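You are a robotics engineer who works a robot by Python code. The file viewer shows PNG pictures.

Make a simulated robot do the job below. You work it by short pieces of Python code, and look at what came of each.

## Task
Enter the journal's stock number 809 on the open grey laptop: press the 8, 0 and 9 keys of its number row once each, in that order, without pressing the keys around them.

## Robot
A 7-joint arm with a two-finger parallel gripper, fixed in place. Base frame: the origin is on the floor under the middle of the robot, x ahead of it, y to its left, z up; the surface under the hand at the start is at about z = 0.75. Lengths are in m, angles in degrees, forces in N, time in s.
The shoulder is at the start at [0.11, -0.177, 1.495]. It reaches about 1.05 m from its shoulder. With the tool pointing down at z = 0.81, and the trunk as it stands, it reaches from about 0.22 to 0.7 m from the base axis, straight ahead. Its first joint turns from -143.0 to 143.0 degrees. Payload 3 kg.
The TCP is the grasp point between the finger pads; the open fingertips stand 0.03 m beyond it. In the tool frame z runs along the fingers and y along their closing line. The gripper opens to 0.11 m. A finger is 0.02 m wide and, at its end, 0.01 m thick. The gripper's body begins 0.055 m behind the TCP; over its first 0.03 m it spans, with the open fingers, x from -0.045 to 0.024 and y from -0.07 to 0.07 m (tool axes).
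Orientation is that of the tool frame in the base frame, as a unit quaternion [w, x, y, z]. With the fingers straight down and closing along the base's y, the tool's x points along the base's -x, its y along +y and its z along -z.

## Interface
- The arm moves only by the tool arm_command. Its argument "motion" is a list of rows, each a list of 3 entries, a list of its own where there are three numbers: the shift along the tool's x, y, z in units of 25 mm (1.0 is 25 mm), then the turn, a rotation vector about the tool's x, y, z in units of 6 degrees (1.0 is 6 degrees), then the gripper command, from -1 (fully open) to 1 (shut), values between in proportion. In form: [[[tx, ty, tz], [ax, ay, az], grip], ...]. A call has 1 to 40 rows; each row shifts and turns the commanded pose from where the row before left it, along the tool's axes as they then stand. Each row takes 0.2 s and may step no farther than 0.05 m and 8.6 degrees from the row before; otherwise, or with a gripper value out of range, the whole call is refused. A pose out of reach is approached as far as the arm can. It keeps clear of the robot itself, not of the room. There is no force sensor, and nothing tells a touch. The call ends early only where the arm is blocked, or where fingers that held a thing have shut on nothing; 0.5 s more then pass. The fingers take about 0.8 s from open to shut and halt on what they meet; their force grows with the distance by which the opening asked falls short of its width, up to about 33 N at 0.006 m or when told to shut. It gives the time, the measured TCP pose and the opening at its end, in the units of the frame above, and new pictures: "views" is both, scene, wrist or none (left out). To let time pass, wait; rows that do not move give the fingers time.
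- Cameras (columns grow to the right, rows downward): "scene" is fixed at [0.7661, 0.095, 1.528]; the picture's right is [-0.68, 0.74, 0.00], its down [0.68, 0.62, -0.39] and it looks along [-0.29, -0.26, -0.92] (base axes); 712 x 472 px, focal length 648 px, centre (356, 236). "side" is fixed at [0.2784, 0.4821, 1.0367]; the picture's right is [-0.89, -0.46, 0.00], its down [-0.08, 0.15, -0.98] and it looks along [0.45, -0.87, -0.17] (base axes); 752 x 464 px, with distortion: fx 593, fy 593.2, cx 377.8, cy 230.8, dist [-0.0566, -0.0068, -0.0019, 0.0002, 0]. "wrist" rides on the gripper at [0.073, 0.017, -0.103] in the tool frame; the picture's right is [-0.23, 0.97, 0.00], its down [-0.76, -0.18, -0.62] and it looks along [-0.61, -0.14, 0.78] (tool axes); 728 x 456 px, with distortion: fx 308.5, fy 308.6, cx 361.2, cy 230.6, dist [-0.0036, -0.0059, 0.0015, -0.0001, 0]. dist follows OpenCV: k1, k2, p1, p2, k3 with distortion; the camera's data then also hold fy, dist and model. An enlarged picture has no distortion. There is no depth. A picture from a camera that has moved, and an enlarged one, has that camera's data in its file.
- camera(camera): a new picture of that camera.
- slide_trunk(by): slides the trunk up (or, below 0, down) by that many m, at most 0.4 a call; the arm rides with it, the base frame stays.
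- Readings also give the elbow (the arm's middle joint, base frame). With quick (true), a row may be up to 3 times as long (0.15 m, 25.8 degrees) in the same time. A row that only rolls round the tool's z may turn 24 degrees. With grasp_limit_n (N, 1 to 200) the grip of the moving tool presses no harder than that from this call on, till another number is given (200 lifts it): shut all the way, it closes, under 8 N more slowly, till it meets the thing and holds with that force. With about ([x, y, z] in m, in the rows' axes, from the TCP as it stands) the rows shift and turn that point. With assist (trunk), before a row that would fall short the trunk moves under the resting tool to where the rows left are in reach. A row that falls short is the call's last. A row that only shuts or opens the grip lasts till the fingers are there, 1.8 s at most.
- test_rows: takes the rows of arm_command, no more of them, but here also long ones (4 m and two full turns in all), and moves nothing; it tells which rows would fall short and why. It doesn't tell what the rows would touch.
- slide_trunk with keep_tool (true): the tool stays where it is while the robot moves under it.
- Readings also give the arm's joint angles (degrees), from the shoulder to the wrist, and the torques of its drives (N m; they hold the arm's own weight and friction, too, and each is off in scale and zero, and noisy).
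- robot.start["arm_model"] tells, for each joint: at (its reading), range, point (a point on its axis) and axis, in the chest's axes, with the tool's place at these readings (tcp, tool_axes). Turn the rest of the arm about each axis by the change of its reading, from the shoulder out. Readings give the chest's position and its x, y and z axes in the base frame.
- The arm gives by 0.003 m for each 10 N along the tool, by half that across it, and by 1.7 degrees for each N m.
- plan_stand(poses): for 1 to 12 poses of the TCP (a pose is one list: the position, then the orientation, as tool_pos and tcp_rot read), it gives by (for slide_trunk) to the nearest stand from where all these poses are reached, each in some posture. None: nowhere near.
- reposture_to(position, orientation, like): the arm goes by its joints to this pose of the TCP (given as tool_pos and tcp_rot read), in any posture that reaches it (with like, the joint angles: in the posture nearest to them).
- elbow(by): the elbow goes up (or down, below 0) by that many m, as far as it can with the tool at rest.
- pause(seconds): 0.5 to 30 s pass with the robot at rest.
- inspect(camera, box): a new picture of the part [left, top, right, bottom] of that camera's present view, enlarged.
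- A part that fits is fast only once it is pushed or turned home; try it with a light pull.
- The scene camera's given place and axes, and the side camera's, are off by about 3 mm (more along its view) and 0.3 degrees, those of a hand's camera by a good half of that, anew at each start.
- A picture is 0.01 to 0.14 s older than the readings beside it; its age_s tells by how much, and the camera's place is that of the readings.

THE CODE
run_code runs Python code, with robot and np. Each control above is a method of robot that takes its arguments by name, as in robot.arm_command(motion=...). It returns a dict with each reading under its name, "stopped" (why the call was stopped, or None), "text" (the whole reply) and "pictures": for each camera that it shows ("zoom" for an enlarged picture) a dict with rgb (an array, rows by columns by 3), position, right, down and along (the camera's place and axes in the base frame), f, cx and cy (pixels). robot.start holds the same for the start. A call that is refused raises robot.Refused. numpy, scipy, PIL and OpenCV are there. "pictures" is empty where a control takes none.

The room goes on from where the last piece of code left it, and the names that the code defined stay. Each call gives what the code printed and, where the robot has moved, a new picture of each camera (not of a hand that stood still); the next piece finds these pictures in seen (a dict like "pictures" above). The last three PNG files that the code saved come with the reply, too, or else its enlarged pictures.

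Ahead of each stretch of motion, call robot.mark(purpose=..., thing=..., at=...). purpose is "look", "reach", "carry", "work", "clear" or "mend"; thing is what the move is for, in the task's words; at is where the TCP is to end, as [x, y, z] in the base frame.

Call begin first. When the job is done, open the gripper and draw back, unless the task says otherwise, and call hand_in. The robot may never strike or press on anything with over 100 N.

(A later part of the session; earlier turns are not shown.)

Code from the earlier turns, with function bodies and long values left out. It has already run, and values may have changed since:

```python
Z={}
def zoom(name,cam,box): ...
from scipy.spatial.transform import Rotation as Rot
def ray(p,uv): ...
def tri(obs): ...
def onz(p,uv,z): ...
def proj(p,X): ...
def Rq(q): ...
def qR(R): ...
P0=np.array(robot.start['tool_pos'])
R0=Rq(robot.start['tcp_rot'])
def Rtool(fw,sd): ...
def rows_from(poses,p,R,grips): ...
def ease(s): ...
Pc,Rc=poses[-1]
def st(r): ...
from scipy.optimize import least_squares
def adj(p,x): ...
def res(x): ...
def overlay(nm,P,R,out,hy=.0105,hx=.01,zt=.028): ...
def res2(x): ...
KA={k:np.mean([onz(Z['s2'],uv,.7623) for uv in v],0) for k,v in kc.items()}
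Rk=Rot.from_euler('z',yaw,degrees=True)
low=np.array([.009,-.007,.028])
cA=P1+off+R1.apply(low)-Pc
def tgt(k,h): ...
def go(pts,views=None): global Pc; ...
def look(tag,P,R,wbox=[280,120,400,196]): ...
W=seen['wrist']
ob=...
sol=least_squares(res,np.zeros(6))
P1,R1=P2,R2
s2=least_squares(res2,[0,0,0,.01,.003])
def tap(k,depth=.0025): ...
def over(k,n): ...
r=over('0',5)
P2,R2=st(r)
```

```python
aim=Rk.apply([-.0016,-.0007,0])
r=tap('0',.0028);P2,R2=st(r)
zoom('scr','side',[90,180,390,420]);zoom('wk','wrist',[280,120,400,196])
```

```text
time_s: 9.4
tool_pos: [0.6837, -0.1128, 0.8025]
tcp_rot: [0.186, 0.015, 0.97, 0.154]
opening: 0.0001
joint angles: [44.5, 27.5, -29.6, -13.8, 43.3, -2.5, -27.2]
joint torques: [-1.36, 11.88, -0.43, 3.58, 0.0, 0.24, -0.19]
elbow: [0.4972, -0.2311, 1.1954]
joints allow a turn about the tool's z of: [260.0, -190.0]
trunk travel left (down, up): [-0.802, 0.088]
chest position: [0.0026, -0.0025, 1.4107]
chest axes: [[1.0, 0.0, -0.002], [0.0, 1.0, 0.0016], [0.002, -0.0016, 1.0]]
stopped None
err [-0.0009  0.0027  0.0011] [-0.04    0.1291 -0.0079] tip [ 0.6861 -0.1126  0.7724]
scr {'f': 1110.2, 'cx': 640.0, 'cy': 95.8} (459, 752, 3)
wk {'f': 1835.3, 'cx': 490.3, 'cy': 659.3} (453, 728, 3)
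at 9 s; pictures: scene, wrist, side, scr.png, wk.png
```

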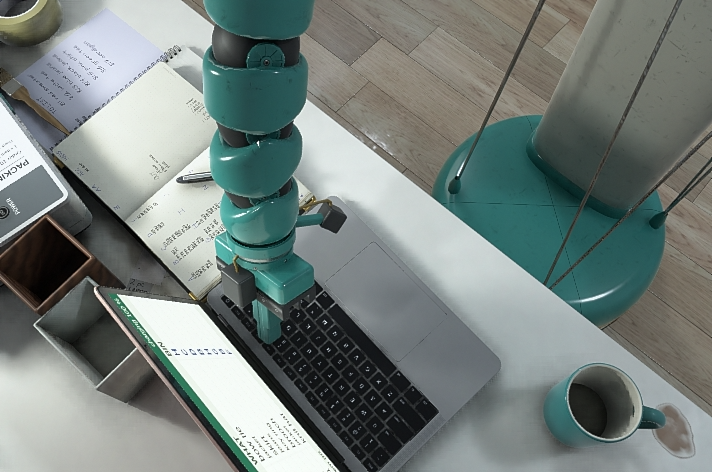

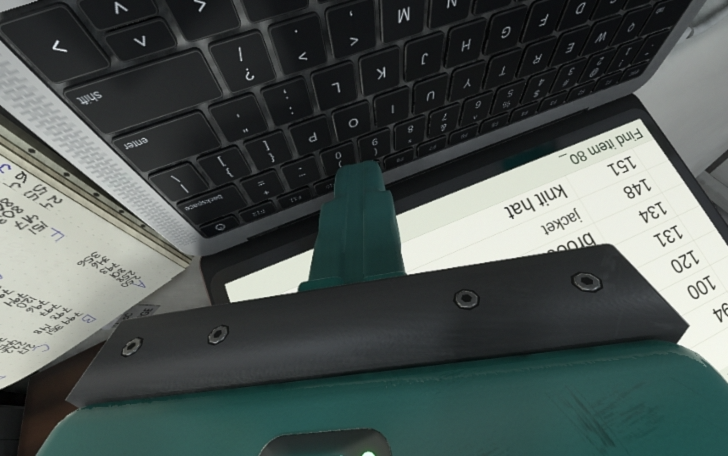

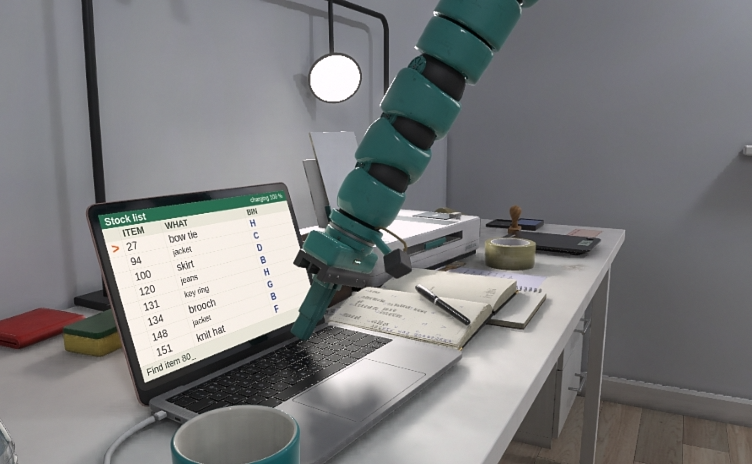

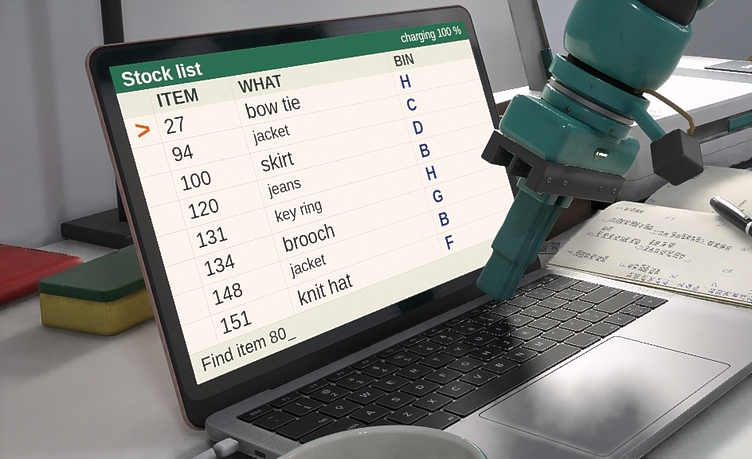

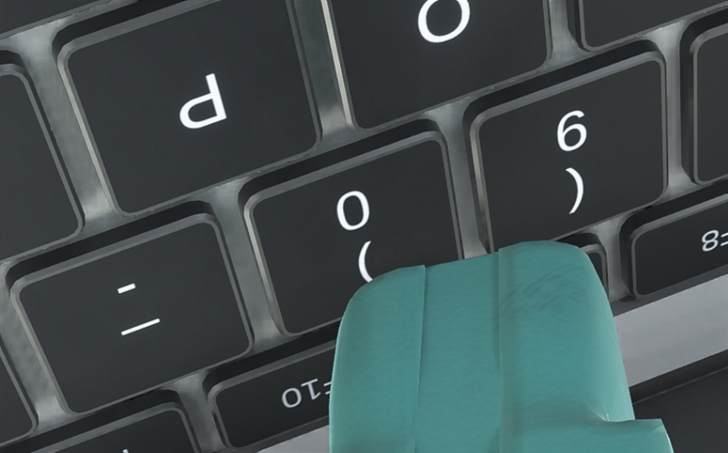

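```python
aim=Rk.apply([-.0012,-.0012,0])
r=over('9',4);P2,R2=st(r)
zoom('wk','wrist',[280,120,400,196])
if r['stopped'] is None and np.linalg.norm((P2-Pc-[-.0005,.002,.0018])[:2])<.0025:
    r=tap('9',.0026);st(r)
zoom('scr','side',[90,180,390,420])
```

```text
time_s: 10.4
tool_pos: [0.6858, -0.0933, 0.8025]
tcp_rot: [0.187, 0.016, 0.97, 0.154]
opening: 0.0001
joint angles: [40.9, 27.5, -28.7, -13.8, 43.7, -2.2, -25.9]
joint torques: [-0.52, 11.72, -0.62, 3.47, 0.17, 0.13, -0.06]
elbow: [0.5004, -0.2148, 1.1945]
joints allow a turn about the tool's z of: [270.0, -190.0]
trunk travel left (down, up): [-0.802, 0.088]
chest position: [0.0027, -0.0024, 1.4107]
chest axes: [[1.0, -0.0001, -0.0021], [0.0001, 1.0, 0.0015], [0.0021, -0.0015, 1.0]]
stopped None
err [-0.0009  0.0035  0.0031] [-0.0203  0.0003  0.0856] tip [ 0.6883 -0.0931  0.7724]
wk {'f': 1835.3, 'cx': 490.3, 'cy': 659.3} (453, 728, 3)
time_s: 11.9
tool_pos: [0.6862, -0.0947, 0.8034]
tcp_rot: [0.186, 0.016, 0.97, 0.154]
opening: 0.0001
joint angles: [41.3, 27.6, -29.0, -13.9, 43.7, -2.2, -25.5]
joint torques: [-0.83, 10.27, 0.11, 3.62, 0.15, 0.12, -0.09]
elbow: [0.5, -0.2119, 1.1977]
joints allow a turn about the tool's z of: [270.0, -190.0]
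trunk travel left (down, up): [-0.802, 0.088]
chest position: [0.0027, -0.0024, 1.4107]
chest axes: [[1.0, 0.0, -0.0021], [0.0, 1.0, 0.0016], [0.0021, -0.0016, 1.0]]
stopped None
err [-0.0005  0.0021  0.002 ] [-0.0186  0.1115  0.1033] tip [ 0.6886 -0.0945  0.7733]
scr {'f': 1110.2, 'cx': 640.0, 'cy': 95.8} (459, 752, 3)
at 12 s; pictures: scene, wrist, side, wk.png, scr.png
```

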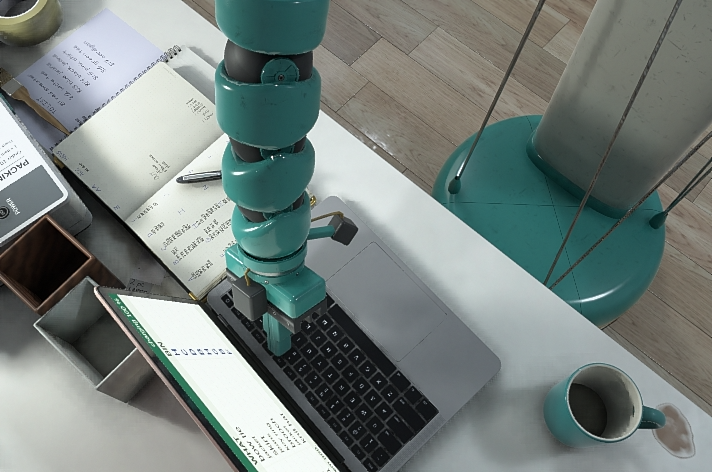

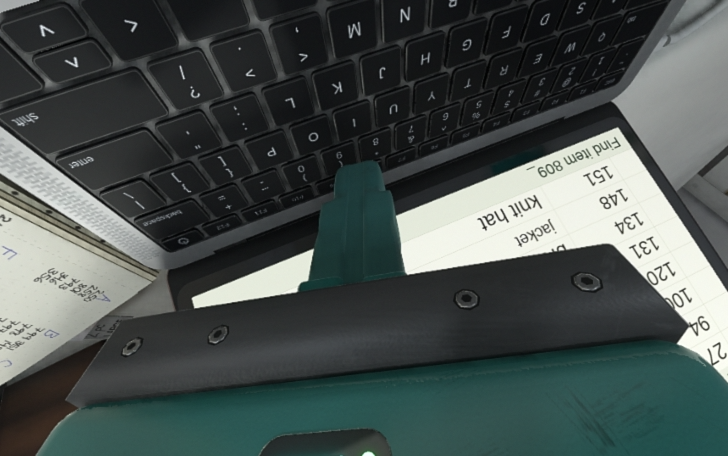

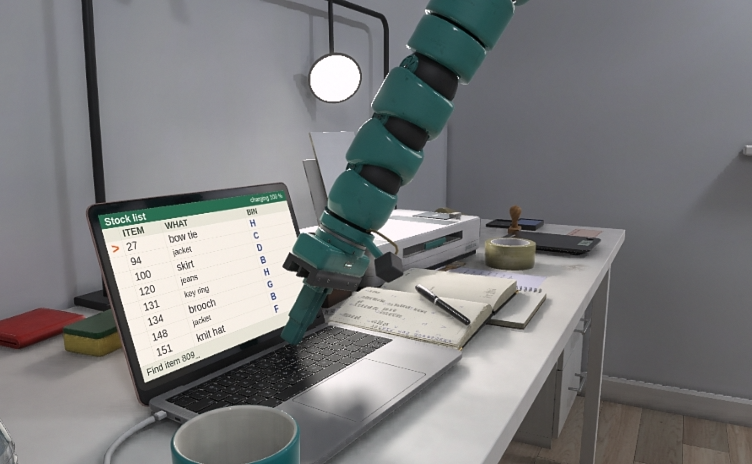

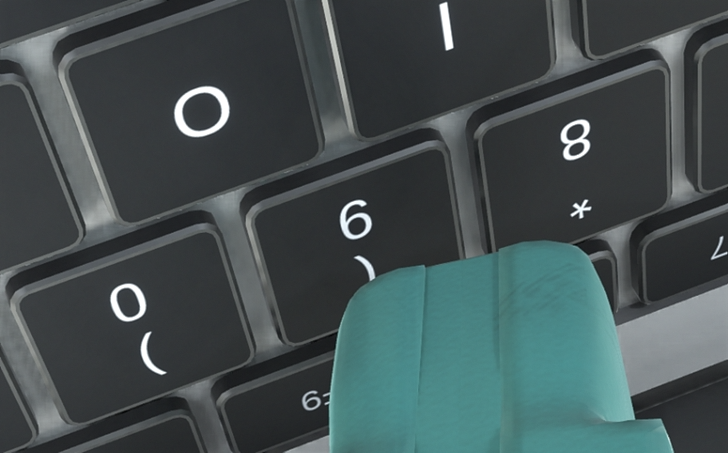

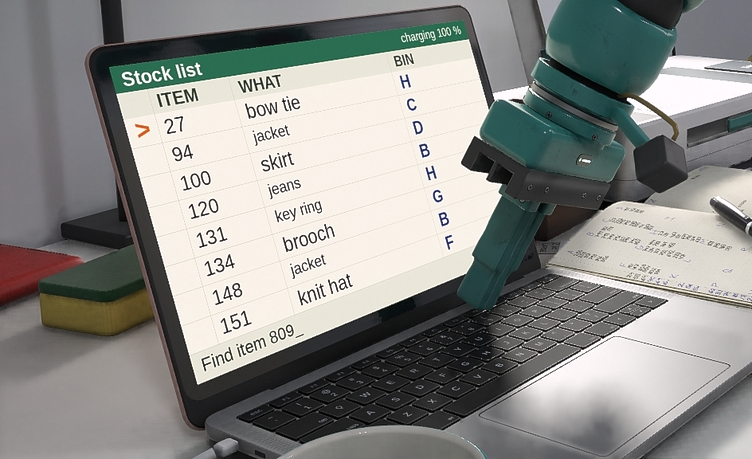

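```python
T=Pc+np.array([-.03,0,.17]);n=9
ss=[(1-np.cos(np.pi*(i+1)/n))/2 for i in range(n)]
rows=rows_from([(Pc+(T-Pc)*s,Rc) for s in ss],Pc,Rc,[1 if s<.45 else -1 for s in ss])
t=robot.test_rows(motion=rows)['text'];print(t)
if 'every row' in t:
    robot.mark(purpose='clear',thing='laptop',at=T.tolist())
    r=robot.arm_command(motion=rows);Pc=T;print(r['text'],r['stopped'])
zoom('scr','side',[90,180,390,420]);zoom('kb','scene',[200,230,460,472])
```

```text
would fall short: row 4, 5, 6, 7, 8, 9 (row 4: joint 3, 4 at its end (1 is at the shoulder); short by 0.02 m and 0.0 degrees; another posture of the arm reaches the last pose; with assist the robot looks for a place from which the rows are in reach)
scr {'f': 1110.2, 'cx': 640.0, 'cy': 95.8} (459, 752, 3)
kb {'f': 1264.7, 'cx': 406.7, 'cy': 11.7} (472, 712, 3)
at 12 s; pictures: scene, wrist, side, scr.png, kb.png
```

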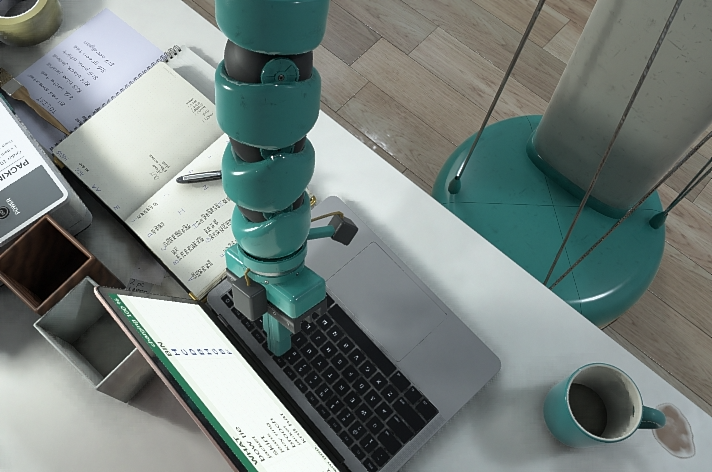

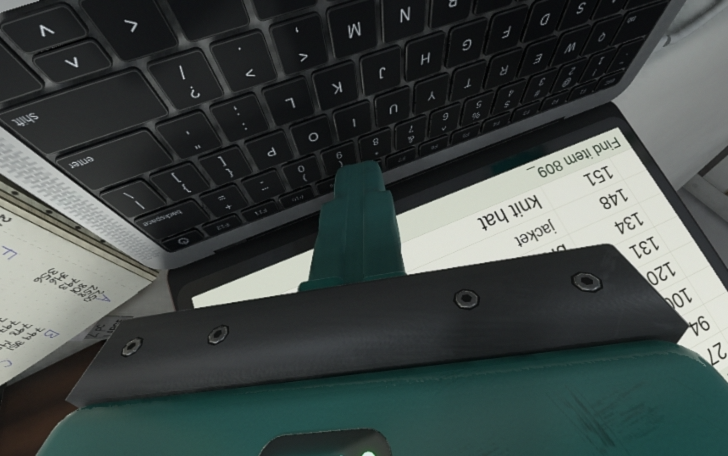

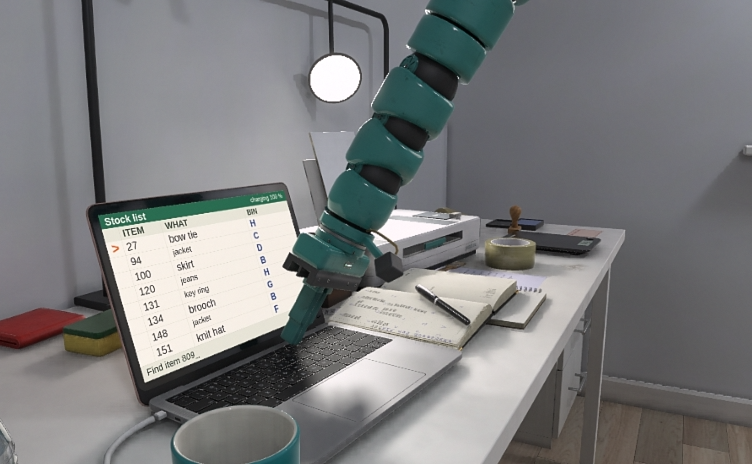

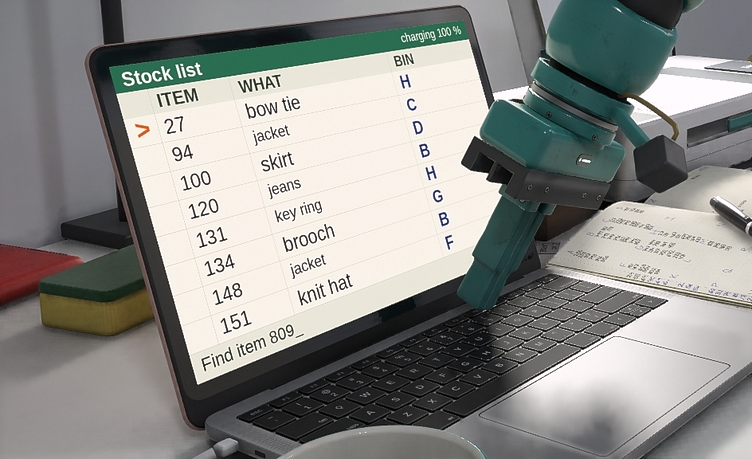

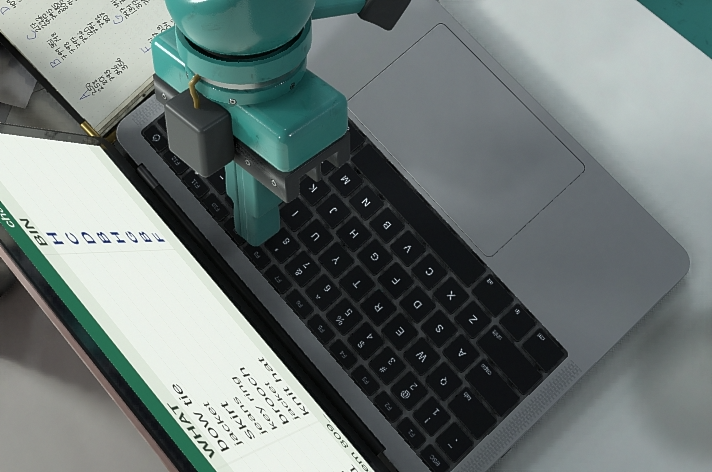

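```python
n=12
ss=[(1-np.cos(np.pi*(i+1)/n))/2 for i in range(n)]
rv=(Rc.inv()*R0).as_rotvec()
ps=[(Pc+(P0-Pc)*np.array([s**1.5,s**1.5,s]),Rc*Rot.from_rotvec(rv*s**1.5)) for s in ss]
rows=rows_from(ps,Pc,Rc,[1 if s<.3 else -1 for s in ss])
t=robot.test_rows(motion=rows)['text'];print(t)
if 'every row' in t:
    robot.mark(purpose='clear',thing='laptop',at=P0.tolist())
    r=robot.arm_command(motion=rows);Pc,Rc=ps[-1];print(r['text'],r['stopped'])
zoom('scr','side',[90,180,390,420]);zoom('kb','scene',[200,230,460,472])
```

```text
every row is in reach
time_s: 14.8
tool_pos: [0.7516, -0.1129, 1.0546]
tcp_rot: [0.001, 0.0, 1.0, 0.001]
opening: 0.1099
joint angles: [33.1, 32.8, -26.7, -2.4, 6.7, -28.4, 19.5]
joint torques: [-0.73, 14.99, 2.44, 4.88, 0.12, 0.07, -0.15]
elbow: [0.5521, -0.1823, 1.3572]
joints allow a turn about the tool's z of: [160.0, -190.0]
trunk travel left (down, up): [-0.802, 0.088]
chest position: [0.0036, -0.0023, 1.4127]
chest axes: [[1.0, 0.0, -0.0024], [0.0, 1.0, 0.0014], [0.0024, -0.0014, 1.0]] None
scr {'f': 1110.2, 'cx': 640.0, 'cy': 95.8} (459, 752, 3)
kb {'f': 1264.7, 'cx': 406.7, 'cy': 11.7} (472, 712, 3)
at 15 s; pictures: scene, wrist, side, scr.png, kb.png
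```

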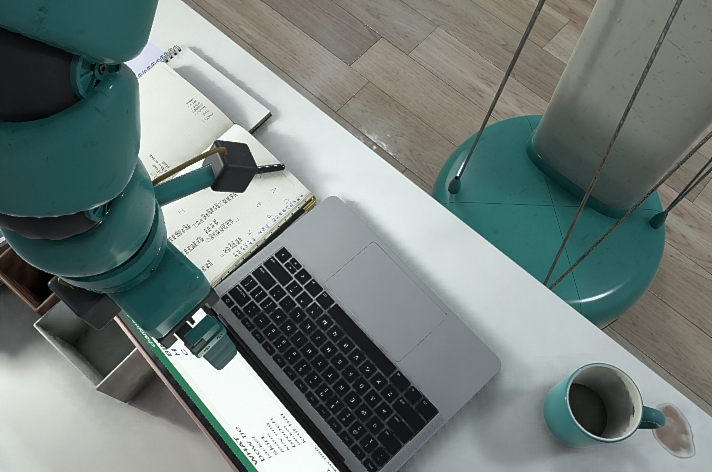

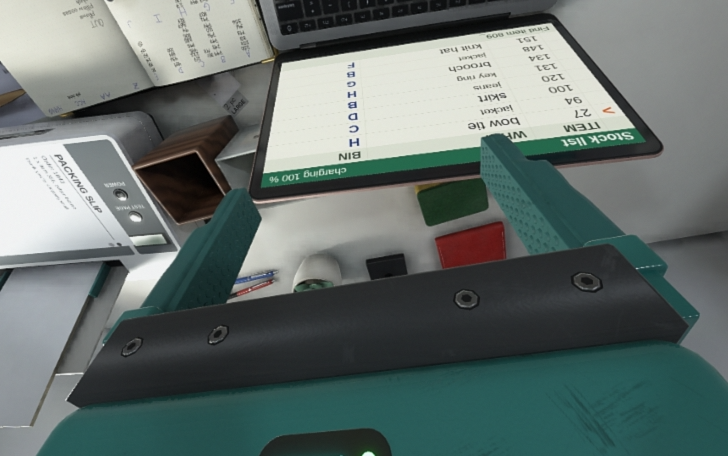

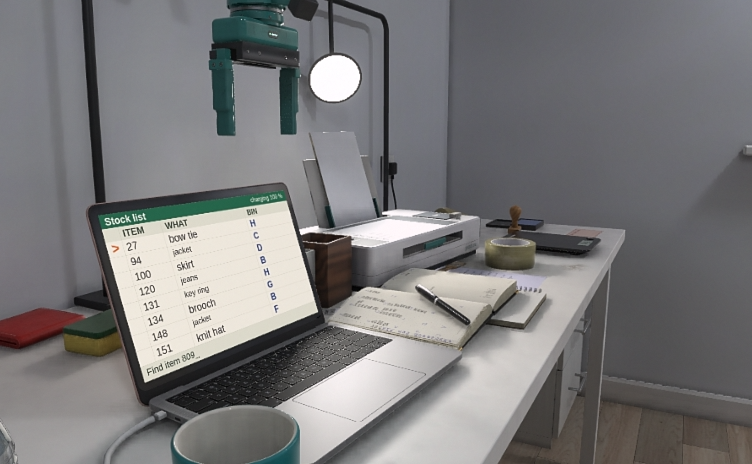

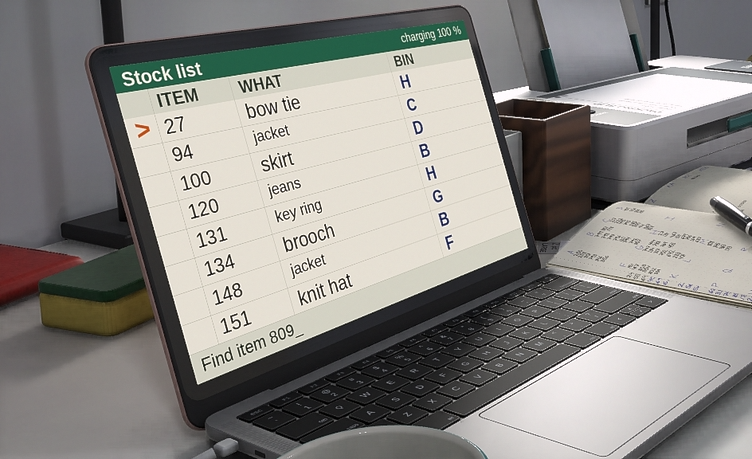

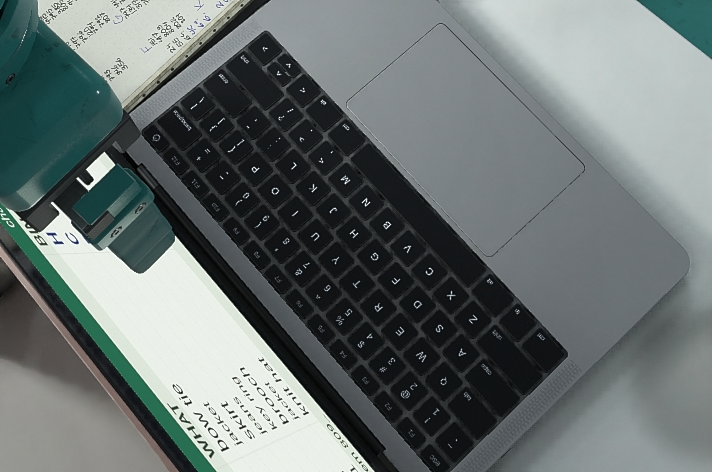

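Request:
hand_in()

```text
Handed in.
```

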